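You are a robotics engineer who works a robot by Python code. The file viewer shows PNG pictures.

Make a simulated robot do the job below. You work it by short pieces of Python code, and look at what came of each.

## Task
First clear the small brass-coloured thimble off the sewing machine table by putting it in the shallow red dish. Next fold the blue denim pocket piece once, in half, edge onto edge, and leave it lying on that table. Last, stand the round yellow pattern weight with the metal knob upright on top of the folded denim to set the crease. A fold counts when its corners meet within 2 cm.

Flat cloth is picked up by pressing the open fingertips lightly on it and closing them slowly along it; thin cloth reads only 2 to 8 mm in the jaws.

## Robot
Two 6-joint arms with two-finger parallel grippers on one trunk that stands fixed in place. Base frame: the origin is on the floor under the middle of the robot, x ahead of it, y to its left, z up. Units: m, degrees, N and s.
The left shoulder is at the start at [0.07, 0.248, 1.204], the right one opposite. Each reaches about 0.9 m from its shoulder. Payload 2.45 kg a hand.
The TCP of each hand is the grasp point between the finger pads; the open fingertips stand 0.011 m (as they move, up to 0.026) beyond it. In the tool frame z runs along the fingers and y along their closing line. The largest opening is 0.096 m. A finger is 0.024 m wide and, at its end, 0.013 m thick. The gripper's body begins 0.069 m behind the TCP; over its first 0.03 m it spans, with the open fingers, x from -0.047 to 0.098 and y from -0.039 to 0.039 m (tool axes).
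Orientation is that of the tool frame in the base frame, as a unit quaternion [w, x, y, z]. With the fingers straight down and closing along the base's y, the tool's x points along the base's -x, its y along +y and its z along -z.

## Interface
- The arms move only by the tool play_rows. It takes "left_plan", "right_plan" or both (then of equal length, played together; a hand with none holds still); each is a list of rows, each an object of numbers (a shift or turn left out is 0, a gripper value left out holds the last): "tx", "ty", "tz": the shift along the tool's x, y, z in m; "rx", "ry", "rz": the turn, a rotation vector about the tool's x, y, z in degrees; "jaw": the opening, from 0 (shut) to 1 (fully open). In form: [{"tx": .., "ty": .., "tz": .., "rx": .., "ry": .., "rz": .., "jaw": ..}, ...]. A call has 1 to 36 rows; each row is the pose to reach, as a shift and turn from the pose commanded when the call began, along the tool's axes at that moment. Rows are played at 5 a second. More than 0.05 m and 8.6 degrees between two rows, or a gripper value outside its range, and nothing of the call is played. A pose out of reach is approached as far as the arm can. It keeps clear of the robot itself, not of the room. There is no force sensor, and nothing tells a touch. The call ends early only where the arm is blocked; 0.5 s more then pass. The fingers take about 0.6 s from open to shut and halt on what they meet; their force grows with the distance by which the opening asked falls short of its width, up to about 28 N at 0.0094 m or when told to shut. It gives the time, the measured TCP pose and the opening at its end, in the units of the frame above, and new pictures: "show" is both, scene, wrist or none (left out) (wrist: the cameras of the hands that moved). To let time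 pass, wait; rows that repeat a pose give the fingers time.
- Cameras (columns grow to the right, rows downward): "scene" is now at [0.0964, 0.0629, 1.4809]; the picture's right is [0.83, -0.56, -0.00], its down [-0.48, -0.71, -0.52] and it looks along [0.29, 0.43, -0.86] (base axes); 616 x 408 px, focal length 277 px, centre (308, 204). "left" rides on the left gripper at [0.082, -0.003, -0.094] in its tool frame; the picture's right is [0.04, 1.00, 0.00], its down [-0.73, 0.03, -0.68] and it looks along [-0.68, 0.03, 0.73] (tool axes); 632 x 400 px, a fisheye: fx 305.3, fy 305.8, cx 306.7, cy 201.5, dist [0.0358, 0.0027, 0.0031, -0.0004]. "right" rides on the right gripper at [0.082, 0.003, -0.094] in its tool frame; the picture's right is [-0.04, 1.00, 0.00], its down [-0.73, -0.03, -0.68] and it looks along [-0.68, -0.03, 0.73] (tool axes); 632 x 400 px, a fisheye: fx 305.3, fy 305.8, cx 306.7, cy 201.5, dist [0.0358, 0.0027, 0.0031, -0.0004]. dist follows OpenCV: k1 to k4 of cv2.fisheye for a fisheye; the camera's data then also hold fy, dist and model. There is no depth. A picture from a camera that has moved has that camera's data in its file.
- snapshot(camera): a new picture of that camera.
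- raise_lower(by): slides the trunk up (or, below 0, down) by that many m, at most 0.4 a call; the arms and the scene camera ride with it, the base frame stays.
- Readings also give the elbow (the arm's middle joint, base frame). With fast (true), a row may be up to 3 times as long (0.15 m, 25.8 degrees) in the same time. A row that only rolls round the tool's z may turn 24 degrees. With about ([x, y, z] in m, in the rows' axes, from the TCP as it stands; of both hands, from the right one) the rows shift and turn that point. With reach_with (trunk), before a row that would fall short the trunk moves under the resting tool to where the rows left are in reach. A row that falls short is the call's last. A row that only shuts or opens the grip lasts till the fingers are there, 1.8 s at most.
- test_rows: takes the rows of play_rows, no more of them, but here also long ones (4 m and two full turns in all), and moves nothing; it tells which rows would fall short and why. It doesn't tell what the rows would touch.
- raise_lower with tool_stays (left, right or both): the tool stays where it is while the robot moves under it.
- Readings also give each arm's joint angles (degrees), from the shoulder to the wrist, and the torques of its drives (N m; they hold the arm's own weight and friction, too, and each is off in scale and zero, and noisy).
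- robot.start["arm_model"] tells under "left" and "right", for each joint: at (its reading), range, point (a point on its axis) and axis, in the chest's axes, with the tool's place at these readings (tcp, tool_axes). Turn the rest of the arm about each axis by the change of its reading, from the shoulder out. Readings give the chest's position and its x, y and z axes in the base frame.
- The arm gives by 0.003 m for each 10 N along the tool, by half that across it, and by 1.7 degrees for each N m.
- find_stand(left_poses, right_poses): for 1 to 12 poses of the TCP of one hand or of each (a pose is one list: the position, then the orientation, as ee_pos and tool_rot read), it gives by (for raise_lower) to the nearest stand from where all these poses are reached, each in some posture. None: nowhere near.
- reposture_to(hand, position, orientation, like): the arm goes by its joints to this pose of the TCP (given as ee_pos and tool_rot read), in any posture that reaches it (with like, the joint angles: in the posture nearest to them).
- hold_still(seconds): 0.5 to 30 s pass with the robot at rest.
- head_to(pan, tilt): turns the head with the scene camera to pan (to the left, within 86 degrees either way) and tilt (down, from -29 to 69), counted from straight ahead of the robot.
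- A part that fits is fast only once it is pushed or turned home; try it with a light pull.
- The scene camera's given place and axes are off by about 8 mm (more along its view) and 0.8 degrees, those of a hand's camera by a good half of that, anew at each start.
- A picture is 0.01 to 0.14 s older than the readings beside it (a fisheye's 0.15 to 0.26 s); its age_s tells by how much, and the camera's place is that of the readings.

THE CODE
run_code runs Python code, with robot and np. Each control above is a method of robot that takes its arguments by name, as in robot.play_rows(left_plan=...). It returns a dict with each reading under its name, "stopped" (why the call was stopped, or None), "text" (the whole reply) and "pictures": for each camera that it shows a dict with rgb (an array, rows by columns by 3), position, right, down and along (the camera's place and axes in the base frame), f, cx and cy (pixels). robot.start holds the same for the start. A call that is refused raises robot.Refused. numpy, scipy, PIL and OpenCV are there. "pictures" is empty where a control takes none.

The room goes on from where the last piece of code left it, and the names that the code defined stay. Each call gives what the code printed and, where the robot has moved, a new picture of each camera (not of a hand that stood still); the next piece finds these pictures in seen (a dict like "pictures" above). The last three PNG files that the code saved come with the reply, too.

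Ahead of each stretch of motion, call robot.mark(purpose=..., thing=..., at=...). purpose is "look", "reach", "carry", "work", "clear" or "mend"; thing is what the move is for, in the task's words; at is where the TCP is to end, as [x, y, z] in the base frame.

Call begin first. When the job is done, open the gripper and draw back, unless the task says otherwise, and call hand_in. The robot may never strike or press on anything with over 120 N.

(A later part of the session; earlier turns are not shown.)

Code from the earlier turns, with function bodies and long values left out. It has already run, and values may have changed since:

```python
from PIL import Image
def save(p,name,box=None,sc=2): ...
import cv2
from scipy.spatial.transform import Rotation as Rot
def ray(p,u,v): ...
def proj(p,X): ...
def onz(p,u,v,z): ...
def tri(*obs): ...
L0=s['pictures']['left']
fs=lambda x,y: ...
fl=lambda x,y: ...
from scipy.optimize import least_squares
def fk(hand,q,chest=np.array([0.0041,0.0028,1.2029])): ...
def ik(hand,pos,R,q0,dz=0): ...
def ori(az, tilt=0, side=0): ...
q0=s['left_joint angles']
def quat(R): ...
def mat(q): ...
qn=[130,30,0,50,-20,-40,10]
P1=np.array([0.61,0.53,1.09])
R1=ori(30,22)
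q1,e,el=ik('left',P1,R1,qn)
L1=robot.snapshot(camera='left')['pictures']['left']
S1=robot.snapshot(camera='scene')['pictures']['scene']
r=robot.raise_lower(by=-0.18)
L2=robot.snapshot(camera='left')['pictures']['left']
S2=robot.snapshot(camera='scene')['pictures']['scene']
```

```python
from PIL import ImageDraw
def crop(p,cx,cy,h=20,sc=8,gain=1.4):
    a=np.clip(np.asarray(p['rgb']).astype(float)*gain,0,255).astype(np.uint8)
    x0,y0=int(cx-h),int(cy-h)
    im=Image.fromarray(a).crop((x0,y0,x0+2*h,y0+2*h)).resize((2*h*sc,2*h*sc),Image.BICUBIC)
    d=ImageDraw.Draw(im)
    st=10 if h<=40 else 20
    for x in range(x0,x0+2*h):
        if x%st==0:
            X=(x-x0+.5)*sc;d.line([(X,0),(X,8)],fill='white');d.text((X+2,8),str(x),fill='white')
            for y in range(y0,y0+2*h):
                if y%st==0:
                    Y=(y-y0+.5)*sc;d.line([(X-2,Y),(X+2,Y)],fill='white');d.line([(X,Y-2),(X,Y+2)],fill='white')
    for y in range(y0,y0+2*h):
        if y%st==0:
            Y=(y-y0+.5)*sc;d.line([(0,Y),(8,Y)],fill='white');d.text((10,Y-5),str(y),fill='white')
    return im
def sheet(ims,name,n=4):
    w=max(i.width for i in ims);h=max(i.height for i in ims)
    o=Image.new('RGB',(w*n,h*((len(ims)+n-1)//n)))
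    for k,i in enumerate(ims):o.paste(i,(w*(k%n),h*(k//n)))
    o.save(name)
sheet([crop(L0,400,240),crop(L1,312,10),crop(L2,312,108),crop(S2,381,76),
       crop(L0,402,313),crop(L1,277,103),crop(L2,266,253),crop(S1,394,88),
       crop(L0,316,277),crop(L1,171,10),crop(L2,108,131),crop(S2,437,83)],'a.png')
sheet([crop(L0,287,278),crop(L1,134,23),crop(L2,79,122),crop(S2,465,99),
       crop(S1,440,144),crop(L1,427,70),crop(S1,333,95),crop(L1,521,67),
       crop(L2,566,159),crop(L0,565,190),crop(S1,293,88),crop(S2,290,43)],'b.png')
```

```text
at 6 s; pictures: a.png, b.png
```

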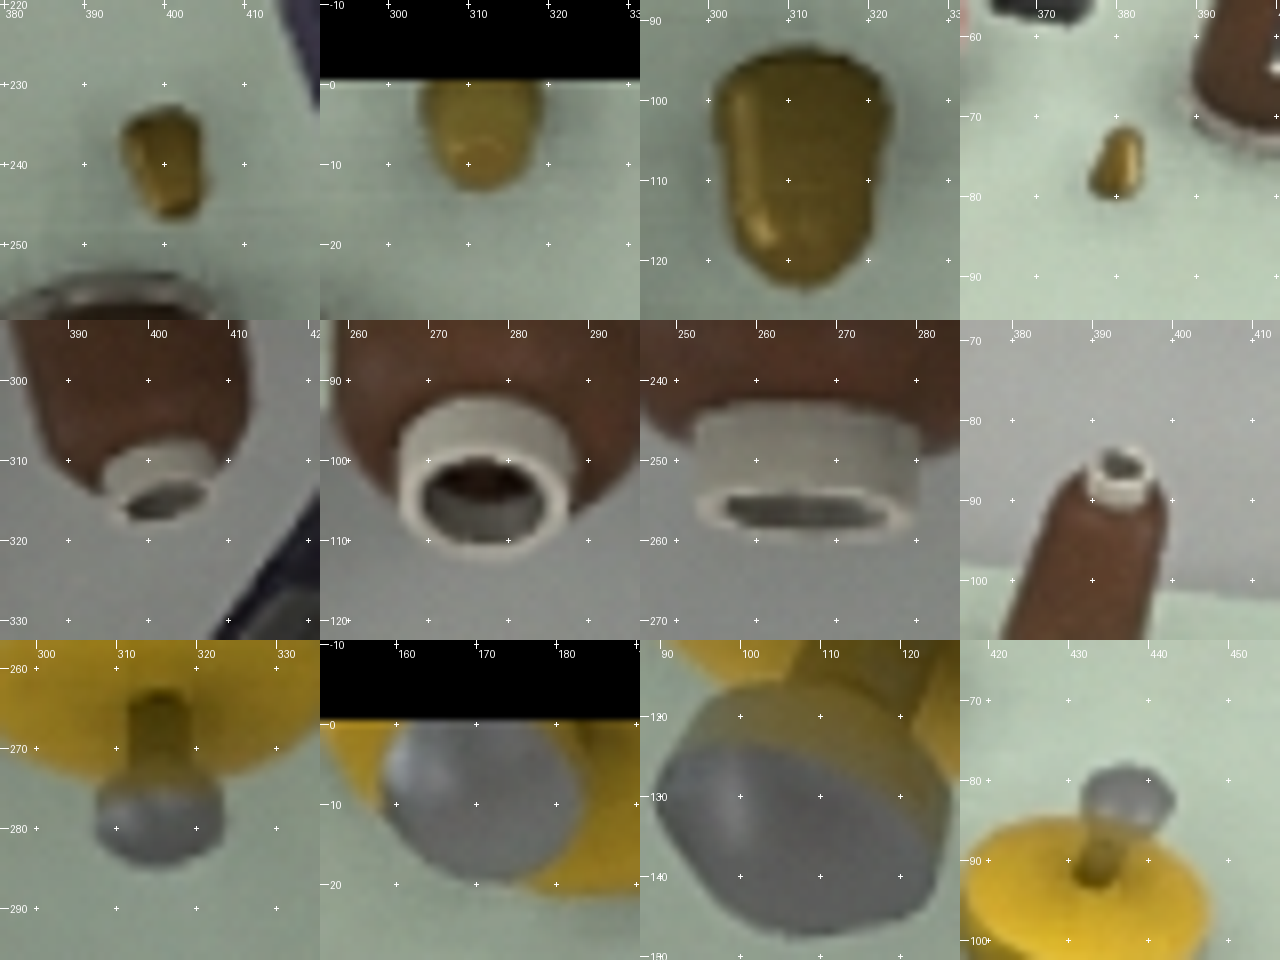

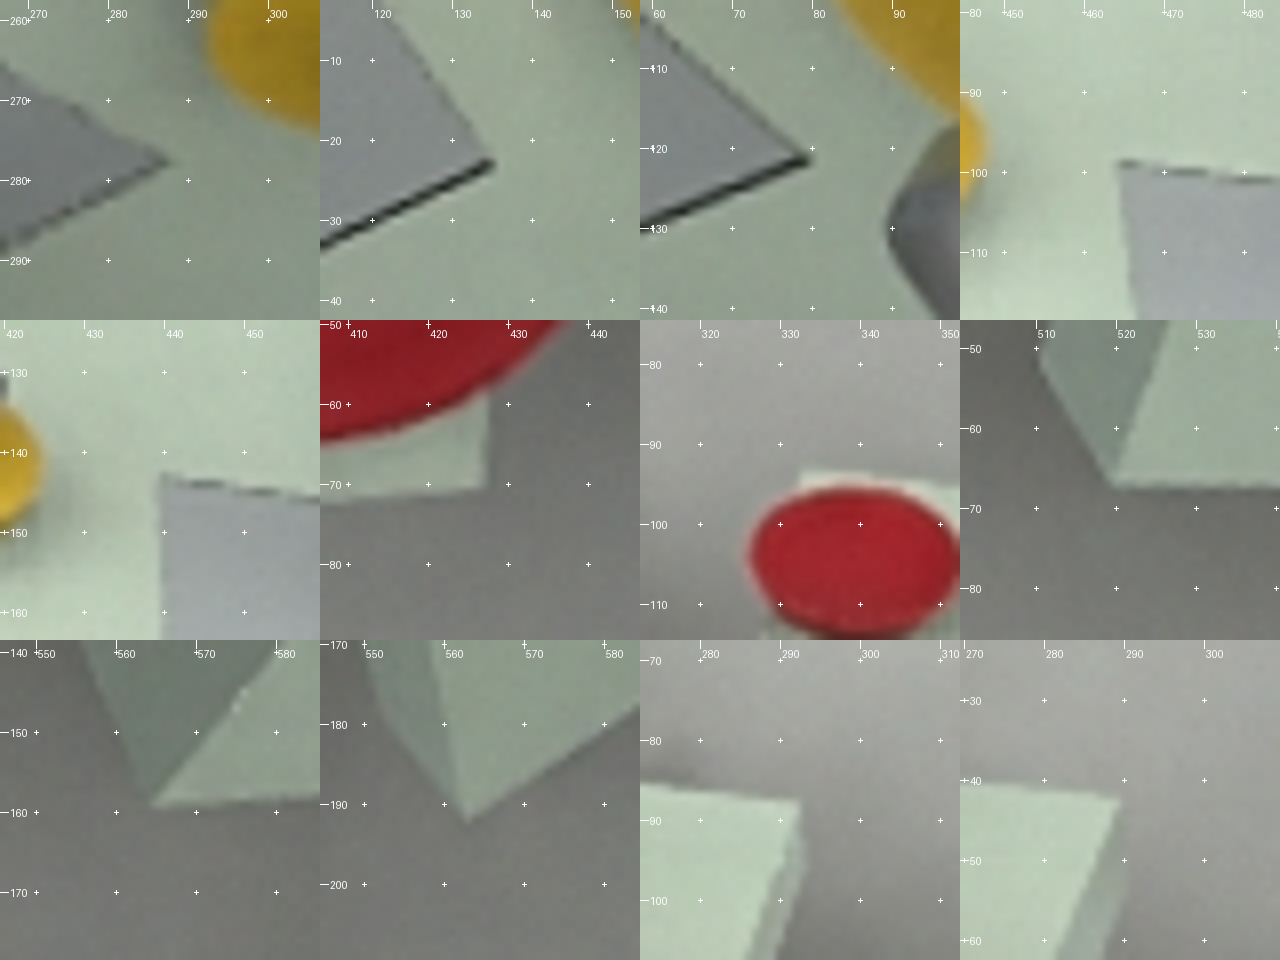

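```python
sheet([crop(L0,307,92),crop(L0,360,175),crop(L0,252,224),crop(L0,193,164),
       crop(S1,341,192),crop(S1,356,159),crop(S1,416,177),crop(S1,405,214),
       crop(S2,348,152),crop(S2,365,116),crop(S2,439,135),crop(S2,428,177),
       crop(L0,215,236),crop(S1,442,187),crop(S2,470,147),crop(S2,411,32)],'a.png')
```

```text
at 6 s; pictures: a.png
```

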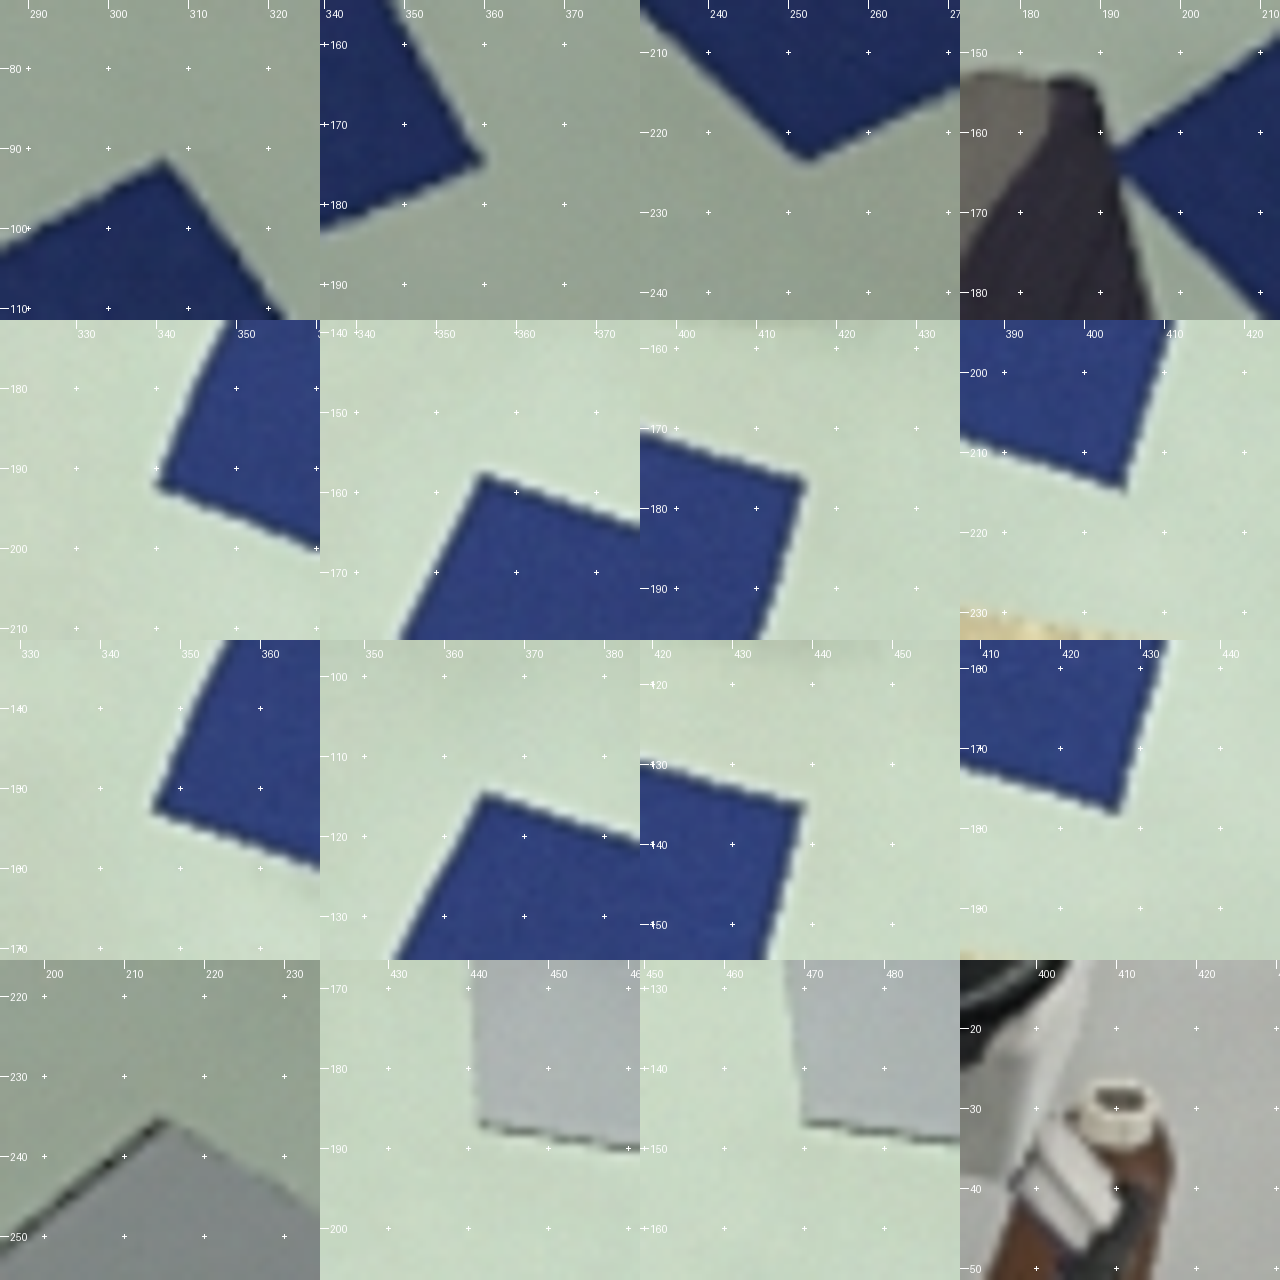

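```python
V={'L0':L0,'L1':L1,'L2':L2,'S1':S1,'S2':S2}
OBS={'NL':{'L0':(307,90.8),'S1':(339.6,192.5),'S2':(346.2,152.8)},
'FL':{'L0':(360.3,174.8),'S1':(355.6,157.4),'S2':(364.8,114.2)},
'FR':{'L0':(252.2,224.2),'S1':(416.4,176.5),'S2':(439.2,134.8)},
'NR':{'L0':(190.8,163.5),'S1':(405.0,215),'S2':(427.3,178.4)},
'pnl':{'L0':(214.8,235),'S1':(441.2,187.3),'S2':(469.8,147.2)},
'pfl':{'L0':(288.3,277.6),'L1':(135.5,23),'L2':(80.3,121.5),'S1':(439.3,143),'S2':(464,98.3)},
'tcorner':{'L1':(427,70.5),'S1':(332.4,93.1)},
'ocorner':{'L0':(563,192.4),'L1':(519.3,67.3),'L2':(564.3,159.5),'S1':(292.6,87.6),'S2':(289.6,42.1)},
'cone':{'L0':(402,315),'L1':(276.8,105),'L2':(266.2,256.3),'S1':(393.8,85.6),'S2':(410.5,29)},
'knob':{'L0':(315.3,278),'L1':(170.5,8),'L2':(107.5,131.5),'S2':(437.2,82.7)},
'th':{'L0':(400.1,239.8),'L2':(311.8,108.2),'S2':(380.3,75.9)}}
PLANE=['NL','FL','FR','NR','pnl','pfl','tcorner']
def corr(p,c):
    B=np.array([p['right'],p['down'],p['along']]).T
    u,_,vt=np.linalg.svd(B);B=u@vt
    B2=B@Rot.from_rotvec(c[3:]).as_matrix()
    o=dict(p);o['position']=np.array(p['position'])+B@c[:3];o['right'],o['down'],o['along']=B2.T
    return o
def bundle():
    names=list(OBS);vn=list(V)
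    X0=[tri(*[(V[v],*uv) for v,uv in OBS[n].items()])[0] for n in names]
    def unpack(x): return x[:6],x[6:12],x[12],x[13:13+3*len(names)].reshape(-1,3),x[13+3*len(names):].reshape(-1,6)
    def f(x):
        cl,cs,zt,X,cv=unpack(x);res=[]
        C={v:corr(V[v],(cl if v[0]=='L' else cs)+cv[i]) for i,v in enumerate(vn)}
        for n,P in zip(names,X):
            for v,uv in OBS[n].items(): res+=list((proj(C[v],P)-uv)/0.6)
            if n in PLANE: res.append((P[2]-zt-(0.002 if n in('NL','FL','FR','NR') else 0))/0.001)
        res+=list(cl[:3]/0.003)+list(cl[3:]/np.radians(.4))+list(cs[:3]/[.006,.006,.01])+list(cs[3:]/np.radians(.7))
        res+=list((cv/np.array([.001]*3+[.002]*3)).ravel())
        return np.array(res)
    r=least_squares(f,np.r_[np.zeros(12),.755,np.ravel(X0),np.zeros(6*len(vn))],x_scale=0.01)
    cl,cs,zt,X,cv=unpack(r.x);cov=np.linalg.inv(r.jac.T@r.jac);sd=np.sqrt(np.diag(cov))
    print('cost',r.cost,len(r.fun),'zt',zt,sd[12]);print(cl[:3],np.degrees(cl[3:]),cs[:3],np.degrees(cs[3:]))
    for i,n in enumerate(names):print(n,X[i],sd[13+3*i:16+3*i])
    return cl,cs,zt,dict(zip(names,X))
cl,cs,ZT,PT=bundle()
```

```text
cost 5.322252887926539 127 zt 0.7773506969244838 0.003995348716953234
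[-0.001   0.0003  0.0011] [-0.0856 -0.038   0.3908] [-0.0035  0.     -0.002 ] [-0.3503 -0.685  -0.1468]
NL [0.4186 0.3983 0.7795] [0.0027 0.0029 0.0041]
FL [0.5445 0.4802 0.7792] [0.003  0.003  0.0041]
FR [0.6543 0.3136 0.7793] [0.0038 0.0034 0.0041]
NR [0.5291 0.2325 0.7792] [0.0033 0.0034 0.0041]
pnl [0.6878 0.242  0.7775] [0.0041 0.0036 0.0041]
pfl [0.8183 0.373  0.7776] [0.0043 0.0035 0.004 ]
tcorner [0.6742 0.7843 0.7773] [0.0033 0.0042 0.0041]
ocorner [0.5611 0.8987 0.7774] [0.0029 0.0039 0.0044]
cone [0.7644 0.5805 0.894 ] [0.0035 0.0031 0.0034]
knob [0.738 0.424 0.83 ] [0.0036 0.0031 0.0036]
th [0.6806 0.5752 0.7875] [0.0052 0.0039 0.0058]
at 6 s; pictures: none, as the robot has not moved
```

```python
C={k:corr(p,cl if k[0]=='L' else cs) for k,p in V.items()}
def circfit(obs,x0):
    def f(x):
        res=[]
        for p,uvs in obs:
            for uv in uvs:
                P=onz(p,*uv,x[2]);res.append(np.hypot(*(P[:2]-x[:2]))-x[3])
        return np.array(res)
    r=least_squares(f,x0,loss='soft_l1',f_scale=.001);return r.x,np.std(r.fun)
def contour(mask):
    c,_=cv2.findContours(mask.astype(np.uint8),cv2.RETR_EXTERNAL,cv2.CHAIN_APPROX_NONE);return max(c,key=len)[:,0,:].astype(float)
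def red(p):
    a=p['rgb'].astype(float);return (a[...,0]>1.8*a[...,1])&(a[...,0]>60)&(a[...,2]>a[...,1]*.95)
c1=contour(red(L1));c2=contour(red(L2));
c2=np.array([(392,150),(400,131),(420,117),(445,111.5),(470,114),(486,124),(489.5,135),(480,151),(463,162.5),(410,168.5),(398,161)])
print(circfit([(C['L1'],c1[c1[:,1]>20][::6]),(C['L2'],c2)],[.64,.72,.8,.045]))
print('th',onz(C['L2'],311.8,108.2,ZT+.012),onz(C['L2'],311.7,101,ZT+.001),onz(C['L1'],311.7,8.5,ZT+.022))
w=np.array([(79,80),(85,67),(97,60),(118,58),(140,68),(160,87),(170,106),(163,120),(150,127.5),(133,128),(95,113),(83,97)])
for zz in (.012,.016,.02):print(zz,circfit([(C['L2'],w)],[.74,.42,ZT+zz,.04])[0] if 0 else [round(float(np.linalg.norm(onz(C['L2'],*u,ZT+zz)[:2]-PT['knob'][:2])),4) for u in w])
save(L2,'a.png',(60,30,200,160),7);save(L2,'b.png',(370,80,510,190),7)
```

```text
(array([0.6438, 0.7021, 0.794 , 0.0496]), np.float64(0.0005987704912748619))
th [0.6782 0.574  0.7894] [0.6805 0.5755 0.7784] [0.6809 0.5751 0.7994]
0.012 [0.0426, 0.0414, 0.0406, 0.0407, 0.0378, 0.037, 0.0422, 0.0442, 0.0473, 0.0479, 0.0481, 0.0443]
0.016 [0.041, 0.0422, 0.043, 0.0445, 0.0421, 0.0402, 0.043, 0.0422, 0.0431, 0.0423, 0.0424, 0.0402]
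0.02 [0.0402, 0.0435, 0.0458, 0.0484, 0.0463, 0.0436, 0.0442, 0.0409, 0.0394, 0.0369, 0.0367, 0.0367]
at 6 s; pictures: a.png, b.png
```

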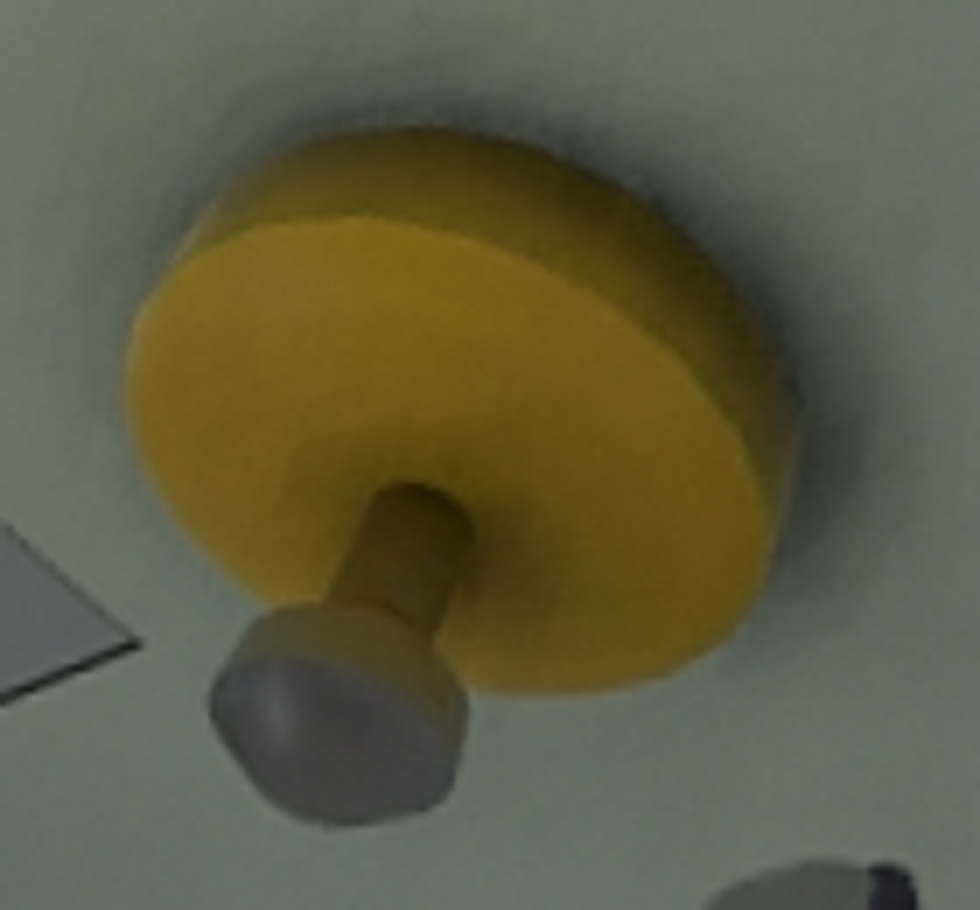

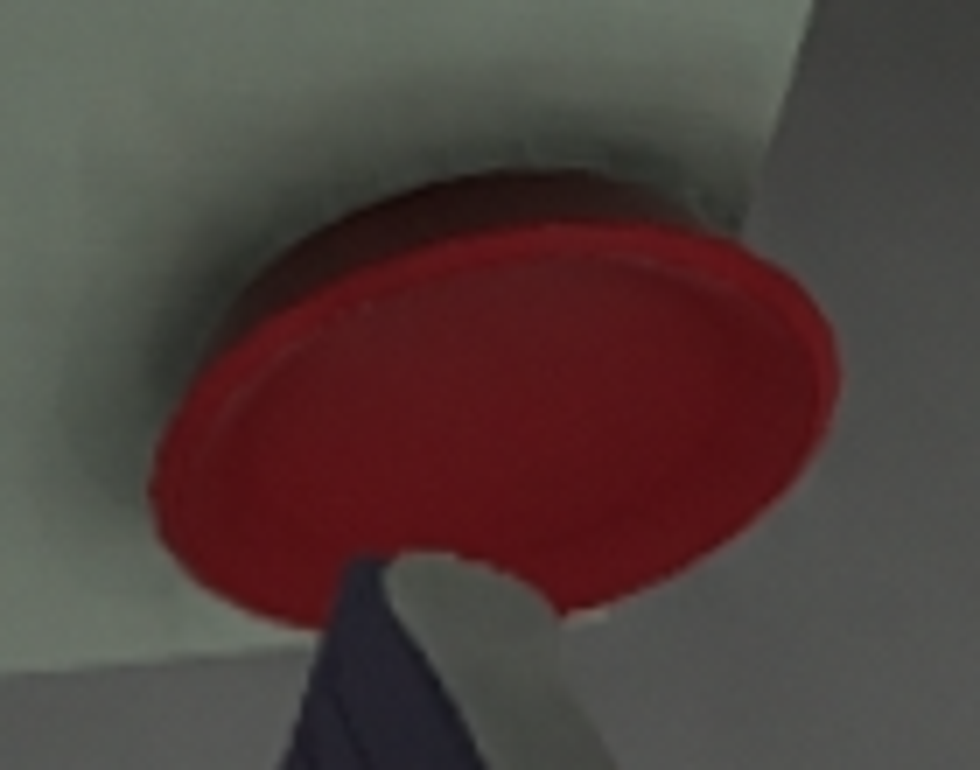

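```python
from scipy.spatial.transform import Slerp
ST={'r':r}
def cur():
    r=ST['r'];return np.array(r['left_ee_pos']),mat(r['left_tool_rot'])
def rows_from(poses,base=None):
    p0,R0=base if base is not None else cur();out=[]
    for p,R,j in poses:
        t=R0.T@(np.array(p)-p0);w=Rot.from_matrix(R0.T@R).as_rotvec(degrees=True)
        d=dict(tx=t[0],ty=t[1],tz=t[2],rx=w[0],ry=w[1],rz=w[2])
        if j is not None:d['jaw']=float(np.clip(j,0,1))
        out.append({k:float(v) for k,v in d.items()})
    return out
def ease(n):
    u=np.arange(1,n+1)/n;return 0.5*u+0.5*(u*u*(3-2*u))
def bez(ctrl,u):
    c=[np.array(x,float) for x in ctrl]
    while len(c)>1:c=[(1-u)*a+u*b for a,b in zip(c[:-1],c[1:])]
    return c[0]
def seg(ctrl,Ra,Rb,n,ja=None,jb=None,rs=(0,1)):
    sl=Slerp([0,1],Rot.from_matrix([Ra,Rb]));out=[]
    for u in ease(n):
        v=float(np.clip((u-rs[0])/(rs[1]-rs[0]),0,1))
        out.append((bez(ctrl,u),sl(v).as_matrix(),None if jb is None else ja+(jb-ja)*v))
    return out
def play(poses,base=None,show='none',test=False,**kw):
    rows=rows_from(poses,base)
    if test: print(robot.test_rows(left_plan=rows)['text']);return
    r=robot.play_rows(left_plan=rows,show=show,**kw);ST['r']=r;ST['cmd']=(np.array(poses[-1][0]),poses[-1][1])
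    print('t',r['t'],'stopped',r['stopped'],'pos',r['left_ee_pos'],'err',np.array(r['left_ee_pos'])-poses[-1][0],'rot err',Rot.from_matrix(mat(r['left_tool_rot'])@poses[-1][1].T).as_rotvec(degrees=True),'gap',r['left_finger_gap'],'\n q',r['left_joint angles'],'tq',r['left_joint torques'],'chest',r['chest position'])
    return r
def snap():
    return robot.snapshot(camera='left')['pictures']['left'],robot.snapshot(camera='scene')['pictures']['scene']
Rt=ori(32,20);fw=np.array([np.cos(np.radians(32)),np.sin(np.radians(32)),0])
TH=np.array([0.680,0.575,ZT])
G=TH-0.005*fw+[0,0,0.033]
pre=G-0.045*Rt[:,2]
p0,R0=cur()
path=seg([p0,pre-0.03*Rt[:,2],pre],R0,Rt,5,1,0.5)
play(path+seg([pre,G],Rt,Rt,2)+seg([G,[0.64,0.698,0.84]],Rt,ori(38,20),4),test=True)
play(path)
L3,S3=snap();save(L3,'a.png')
```

```text
every row is in reach
t 8.5 stopped None pos [0.662, 0.5651, 0.8512] err [-0.0007  0.0009 -0.0014] rot err [ 0.055  -0.1037 -0.0627] gap 0.0484 
 q [129.3, 33.3, 0.0, 71.3, -36.1, -36.9, 27.5] tq [14.92, -5.26, -0.25, -4.54, -0.07, 0.36, 0.03] chest [0.0047, 0.0016, 1.0266]
at 8 s; pictures: scene, left, a.png
```

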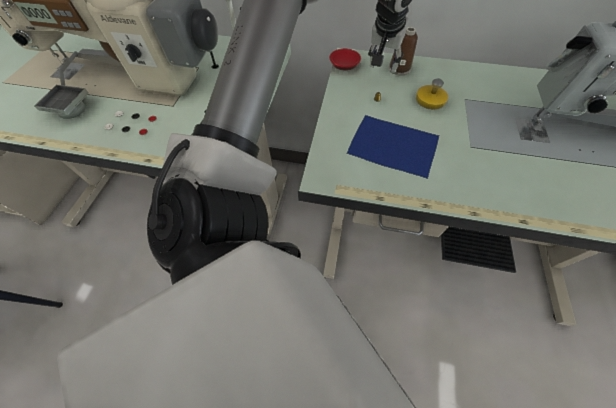

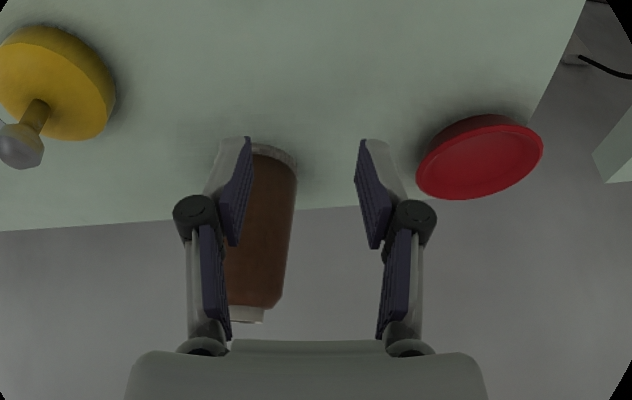

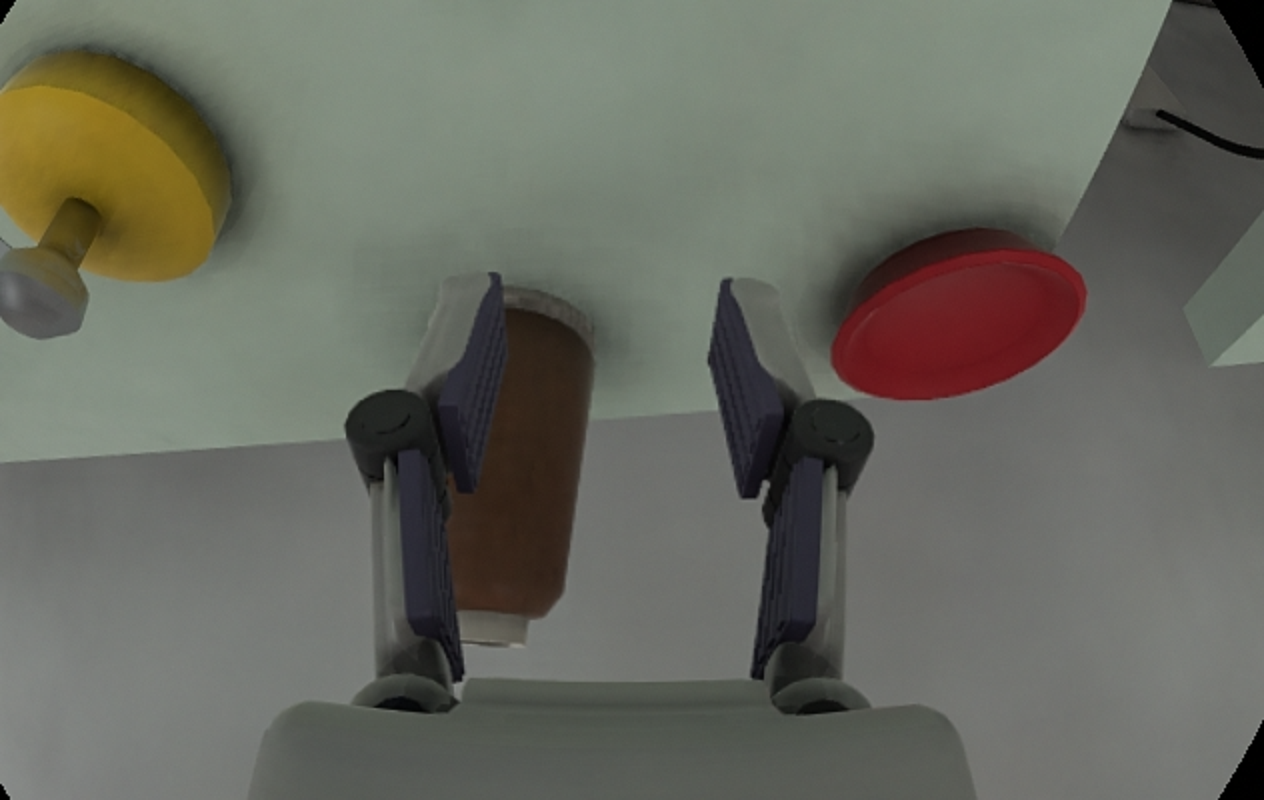

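```python
L3b,S3b=snap()
sheet([crop(S2,380,88,40,6),crop(S3,380,88,40,6),crop(S3b,380,88,40,6),crop(S3b,377,97,15,16)],'a.png',2)
cS=corr(S3b,cs)
print(onz(cS,377.3,96.8,ZT+.012),onz(C['S2'],380.3,75.9,ZT+.012))
X=onz(cS,377.3,96.8,ZT+.012);print(proj(corr(L3,cl),X))
```

```text
[0.6106 0.5067 0.7894] [0.6795 0.5735 0.7894]
[262.6446 -57.9662]
at 8 s; pictures: a.png
```

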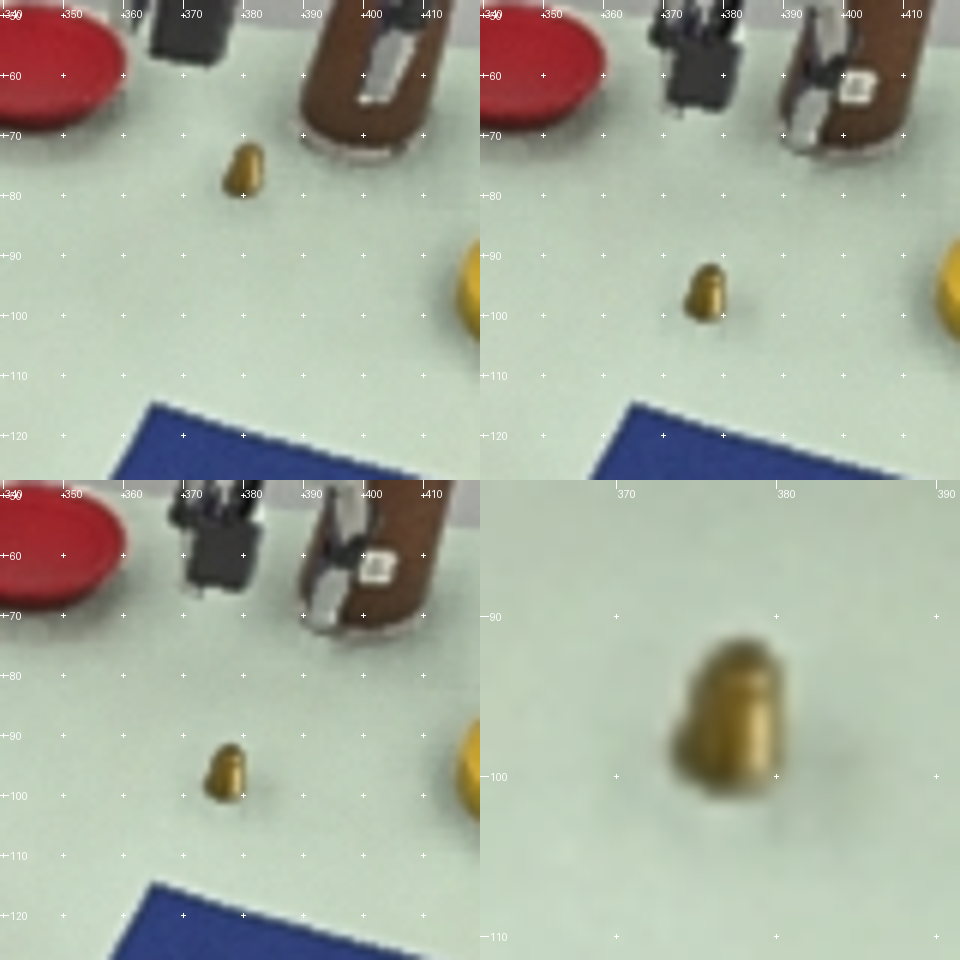

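```python
TH=onz(cS,377.3,96.5,ZT+.012)*[1,1,0]+[0,0,ZT]
G=TH-0.005*fw+[0,0,0.033];pre=G-0.042*Rt[:,2]
robot.mark(purpose='reach',thing='thimble',at=G.tolist())
p0,R0=cur()
play(seg([p0,(p0+pre)/2+[0,0,.008],pre],R0,Rt,4))
L4,S4=snap();save(L4,'a.png')
print(proj(corr(L4,cl),TH+[0,0,.012]))
```

```text
t 9.8 stopped None pos [0.595, 0.4951, 0.852] err [-0.     -0.0023  0.0022] rot err [ 0.0048 -0.0008  0.0512] gap 0.0484 
 q [141.2, 34.4, 0.0, 96.5, -61.0, -31.5, 55.5] tq [12.14, -6.37, -0.22, -3.92, -0.12, 0.2, 0.05] chest [0.0044, 0.0014, 1.0266]
[311.3023 112.9999]
at 10 s; pictures: scene, left, a.png
```

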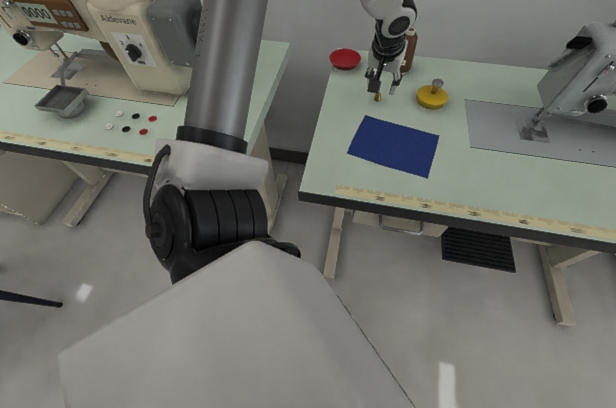

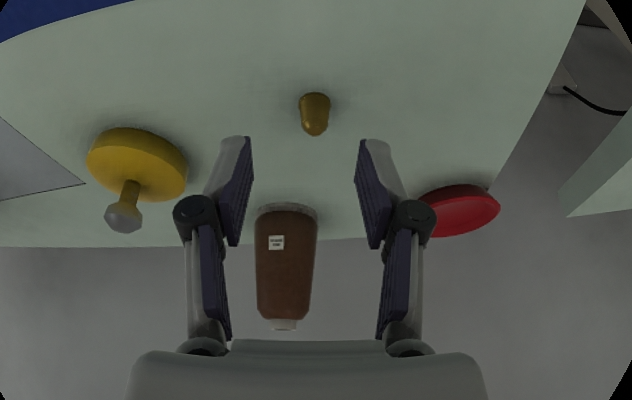

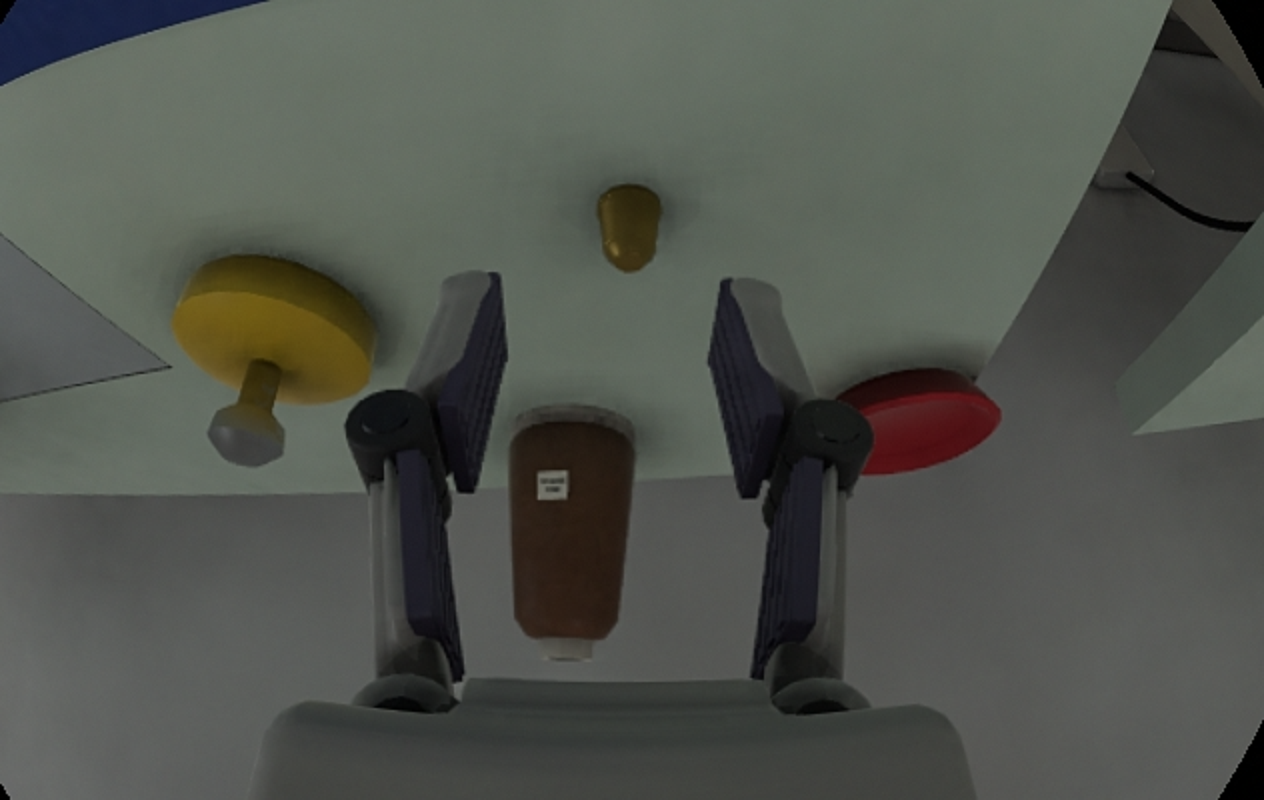

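```python
sheet([crop(L4,85,183),crop(L4,568,216),crop(L3,607,182),crop(L4,284,326),
       crop(L4,123,216,25,6),crop(L3,22,146,25,6),crop(L4,315,114,26,6),crop(L2,260,166),
       crop(L4,276,242),crop(L1,274,46),crop(L0,386,274),crop(S1,388,111),
       crop(L4,247,148),crop(L4,362,148),crop(L2,190,165),crop(L2,418,170)],'a.png')
```

```text
at 10 s; pictures: a.png
```

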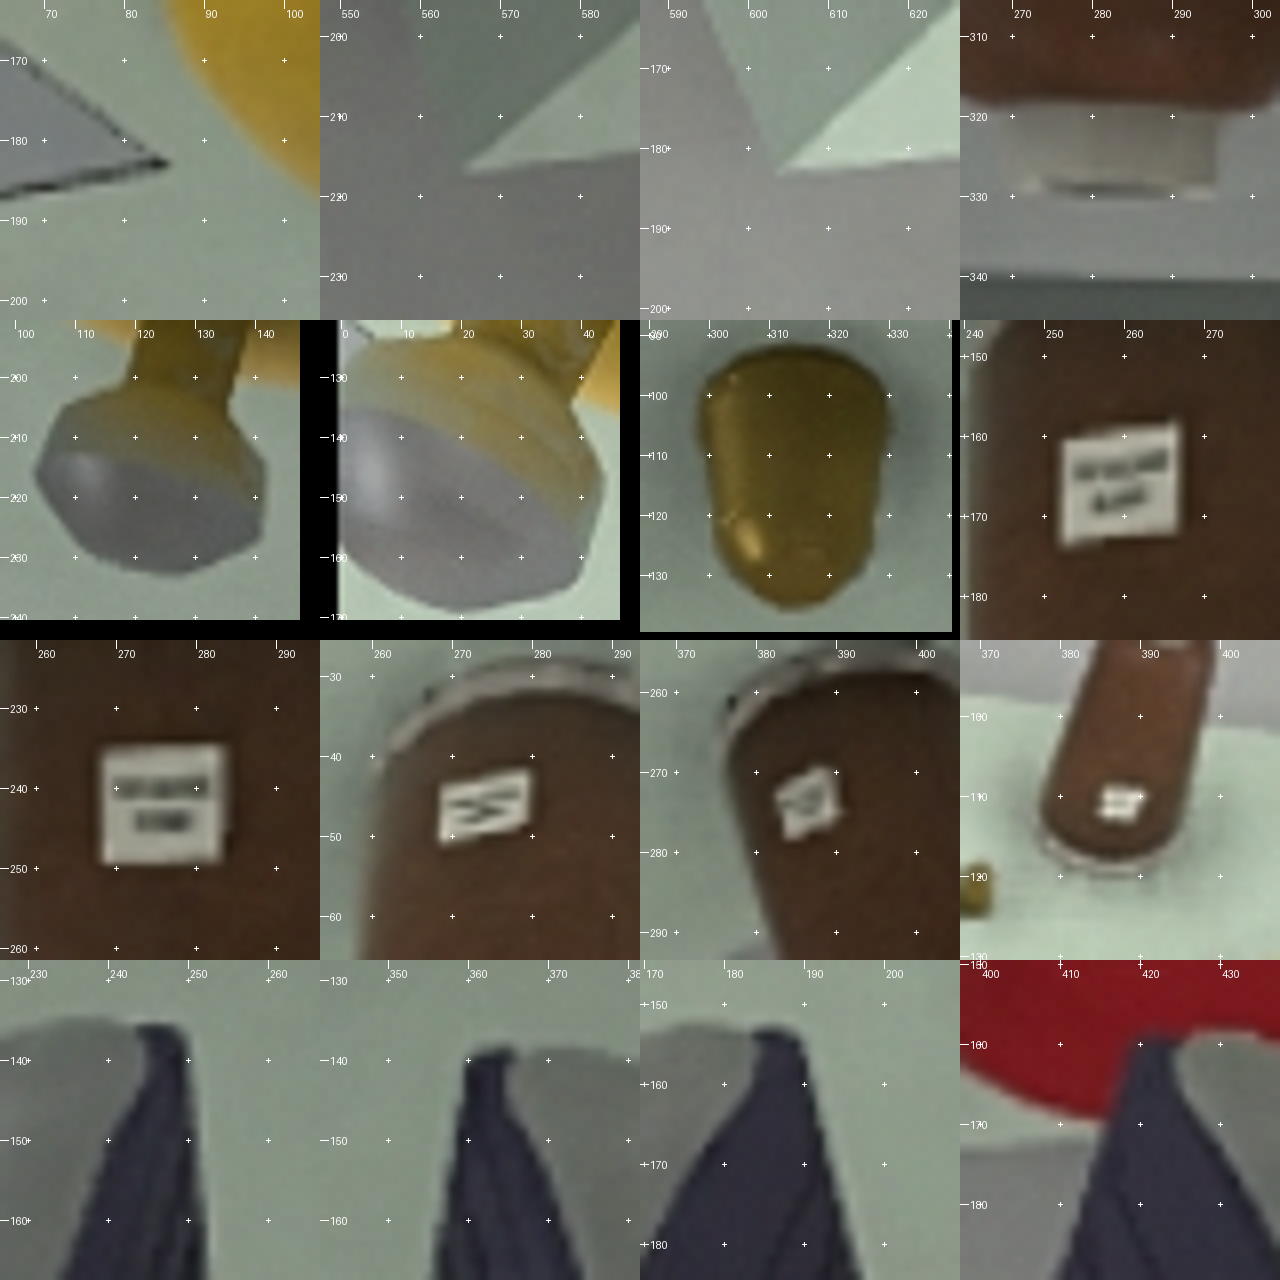

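```python
V.update(L3=L3,L4=L4)
OBS['pfl']['L4']=(86.3,183);OBS['ocorner'].update(L4=(565.2,217),L3=(603.5,183.2))
OBS['cone']['L4']=(283,329);OBS['knob']['L4']=(122.6,217.3)
OBS['label']={'L2':(259.5,166),'L4':(275.8,242),'L1':(274.2,46.3),'L0':(386.5,274),'S1':(387.8,110.8)}
OBS['th2']={'L4':(314.2,114),'S2':(377.3,96.5)}
cl,cs,ZT,PT=bundle()
C={k:corr(p,cl if k[0]=='L' else cs) for k,p in V.items()}
p0,R0=cur()
def toolray(p,uv,p0,R0):
    o,d=ray(p,*uv);return R0.T@(o-p0),R0.T@d
for uv,g in (((249.8,135.8),-.0242),((359.8,138.8),.0242),((189.8,153),-.0481),((419.3,158.8),.0481)):
    o,d=toolray(C['L4'],uv,p0,R0);print(o,o+d*(g-o[1])/d[1],o+d*(.011-o[0])/d[0])
print(onz(C['L4'],314.3,103.5,ZT+.001),onz(C['L4'],314,124,ZT+.019))
```

```text
cost 9.284507530046277 163 zt 0.7790585538219527 0.003596627099963044
[-0.0012  0.0004  0.0006] [-0.0438 -0.078   0.4349] [-0.0041 -0.0006 -0.0013] [-0.3624 -0.6555 -0.1219]
NL [0.4177 0.3979 0.7811] [0.0025 0.0027 0.0037]
FL [0.5432 0.4795 0.7809] [0.0028 0.0029 0.0037]
FR [0.6525 0.3134 0.781 ] [0.0034 0.0031 0.0037]
NR [0.5277 0.2326 0.7809] [0.0031 0.0031 0.0037]
pnl [0.6859 0.2419 0.7792] [0.0037 0.0033 0.0037]
pfl [0.816  0.3723 0.7793] [0.0038 0.0031 0.0035]
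tcorner [0.6728 0.782  0.779 ] [0.003  0.0039 0.0037]
ocorner [0.5602 0.8968 0.7786] [0.0024 0.0033 0.0035]
cone [0.762  0.579  0.8955] [0.0029 0.0029 0.0031]
knob [0.7355 0.4233 0.8321] [0.0032 0.0029 0.0032]
th [0.6795 0.5742 0.7886] [0.005  0.0037 0.0055]
label [0.7408 0.5572 0.8194] [0.003  0.0029 0.0033]
th2 [0.6168 0.5131 0.7835] [0.0087 0.0065 0.0101]
[ 0.0816 -0.0036 -0.0945] [ 0.0194 -0.0242  0.01  ] [ 0.011  -0.027   0.0242]
[ 0.0816 -0.0036 -0.0945] [0.0073 0.0242 0.0305] [0.011  0.0228 0.0242]
[ 0.0816 -0.0036 -0.0945] [ 0.0157 -0.0481  0.0033] [ 0.011  -0.0512  0.0102]
[ 0.0816 -0.0036 -0.0945] [0.0101 0.0481 0.0117] [0.011  0.0475 0.0105]
[0.6115 0.5095 0.7801] [0.6103 0.5084 0.7981]
at 10 s; pictures: none, as the robot has not moved
```

```python
TH=np.array([0.611,0.509,ZT])+0.002*Rt[:,1]
G=TH-0.005*fw+[0,0,0.034]
robot.mark(purpose='reach',thing='thimble',at=G.tolist())
p0,R0=cur()
path=seg([p0,G-0.015*Rt[:,2],G],R0,Rt,4,0.5,0.42)+[(G,Rt,0.3),(G,Rt,0.2),(G,Rt,0.1),(G,Rt,0.08)]
play(path)
L5,S5=snap();save(L5,'a.png',(180,60,440,260),4)
```

```text
t 12.5 stopped None pos [0.6055, 0.5101, 0.8124] err [-0.0002  0.0021 -0.0007] rot err [ 0.1324  0.0358 -0.0381] gap 0.0165 
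 q [134.7, 34.6, 0.0, 92.6, -60.7, -27.8, 54.5] tq [13.62, -6.13, -0.12, -3.49, -0.09, 0.32, 0.03] chest [0.0046, 0.0016, 1.0266]
at 13 s; pictures: scene, left, a.png
```

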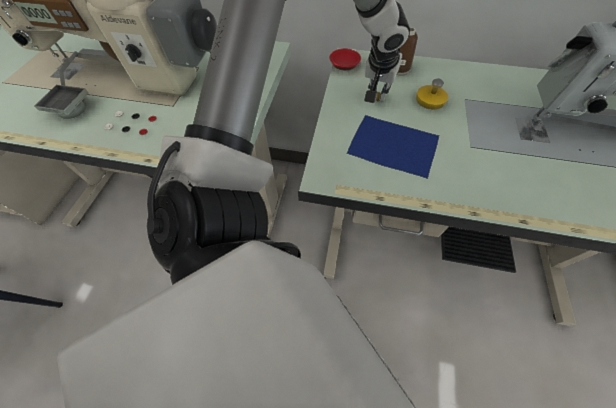

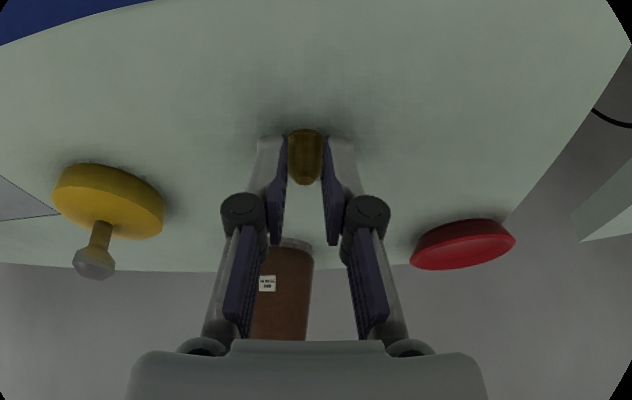

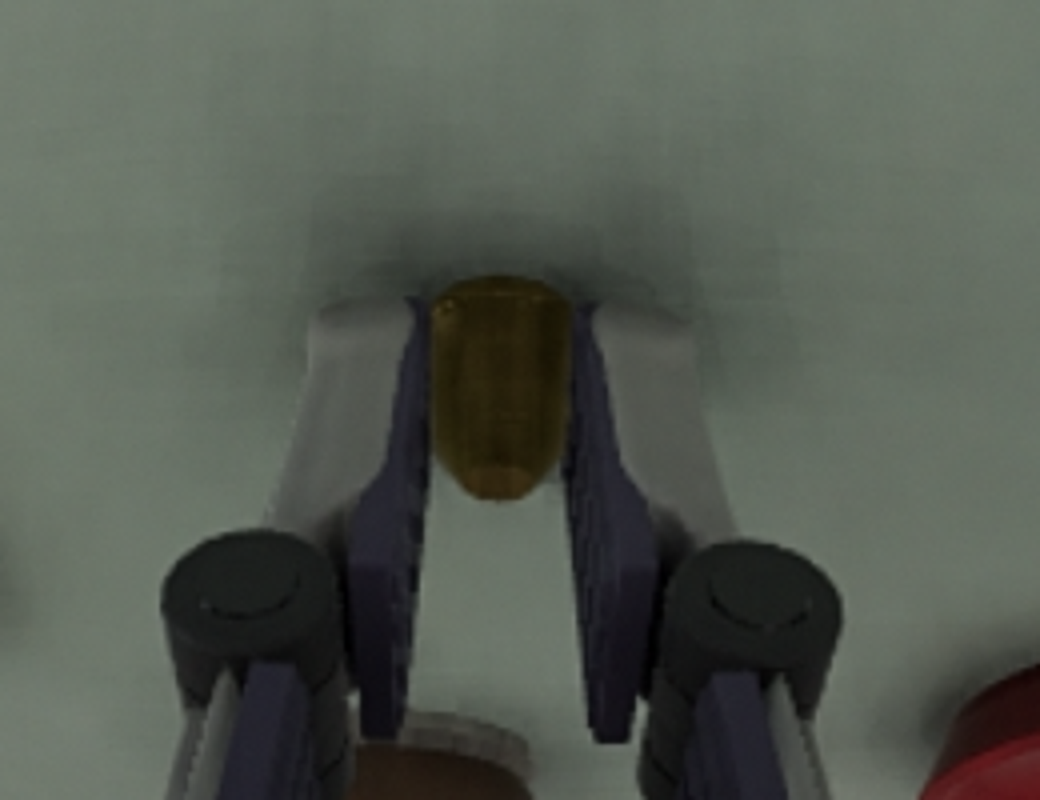

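```python
C={k:corr(p,cl if k[0]=='L' else cs) for k,p in V.items()}
c3=np.array([(416,176),(424,160),(445,140),(470,127.5),(500,123.7),(525,128),(540,139),(543,150),(530,171),(500,190),(460,199.5),(430,195)])
dish,e=circfit([(C['L1'],c1[c1[:,1]>20][::6]),(C['L2'],c2),(C['L3'],c3)],[.64,.72,.8,.045]);print(dish,e)
Rd=ori(38,20);fwd=np.array([np.cos(np.radians(38)),np.sin(np.radians(38)),0])
D=np.array([dish[0],dish[1],ZT])-0.007*fwd+[0,0,0.034+0.004]
robot.mark(purpose='carry',thing='thimble',at=D.tolist())
p0,R0=cur();Dp=D+[0,0,0.025]
path=seg([p0,p0+[0,0,.07],Dp+[0,-.02,.05],Dp],R0,Rd,10)
play(path+seg([Dp,D],Rd,Rd,2),test=True)
play(path)
L6,S6=snap();save(L6,'a.png')
```

```text
[0.642  0.699  0.7977 0.0492] 0.001192079915822547
every row is in reach
t 15.1 stopped None pos [0.6351, 0.6944, 0.8431] err [-0.0014 -0.0003  0.001 ] rot err [-0.271  -0.0531 -0.1439] gap 0.0165 
 q [122.1, 42.8, 0.0, 51.9, -28.1, -44.9, 13.1] tq [13.92, -6.87, -0.32, -5.17, 0.04, 0.36, 0.0] chest [0.0045, 0.002, 1.0266]
at 15 s; pictures: scene, left, a.png
```

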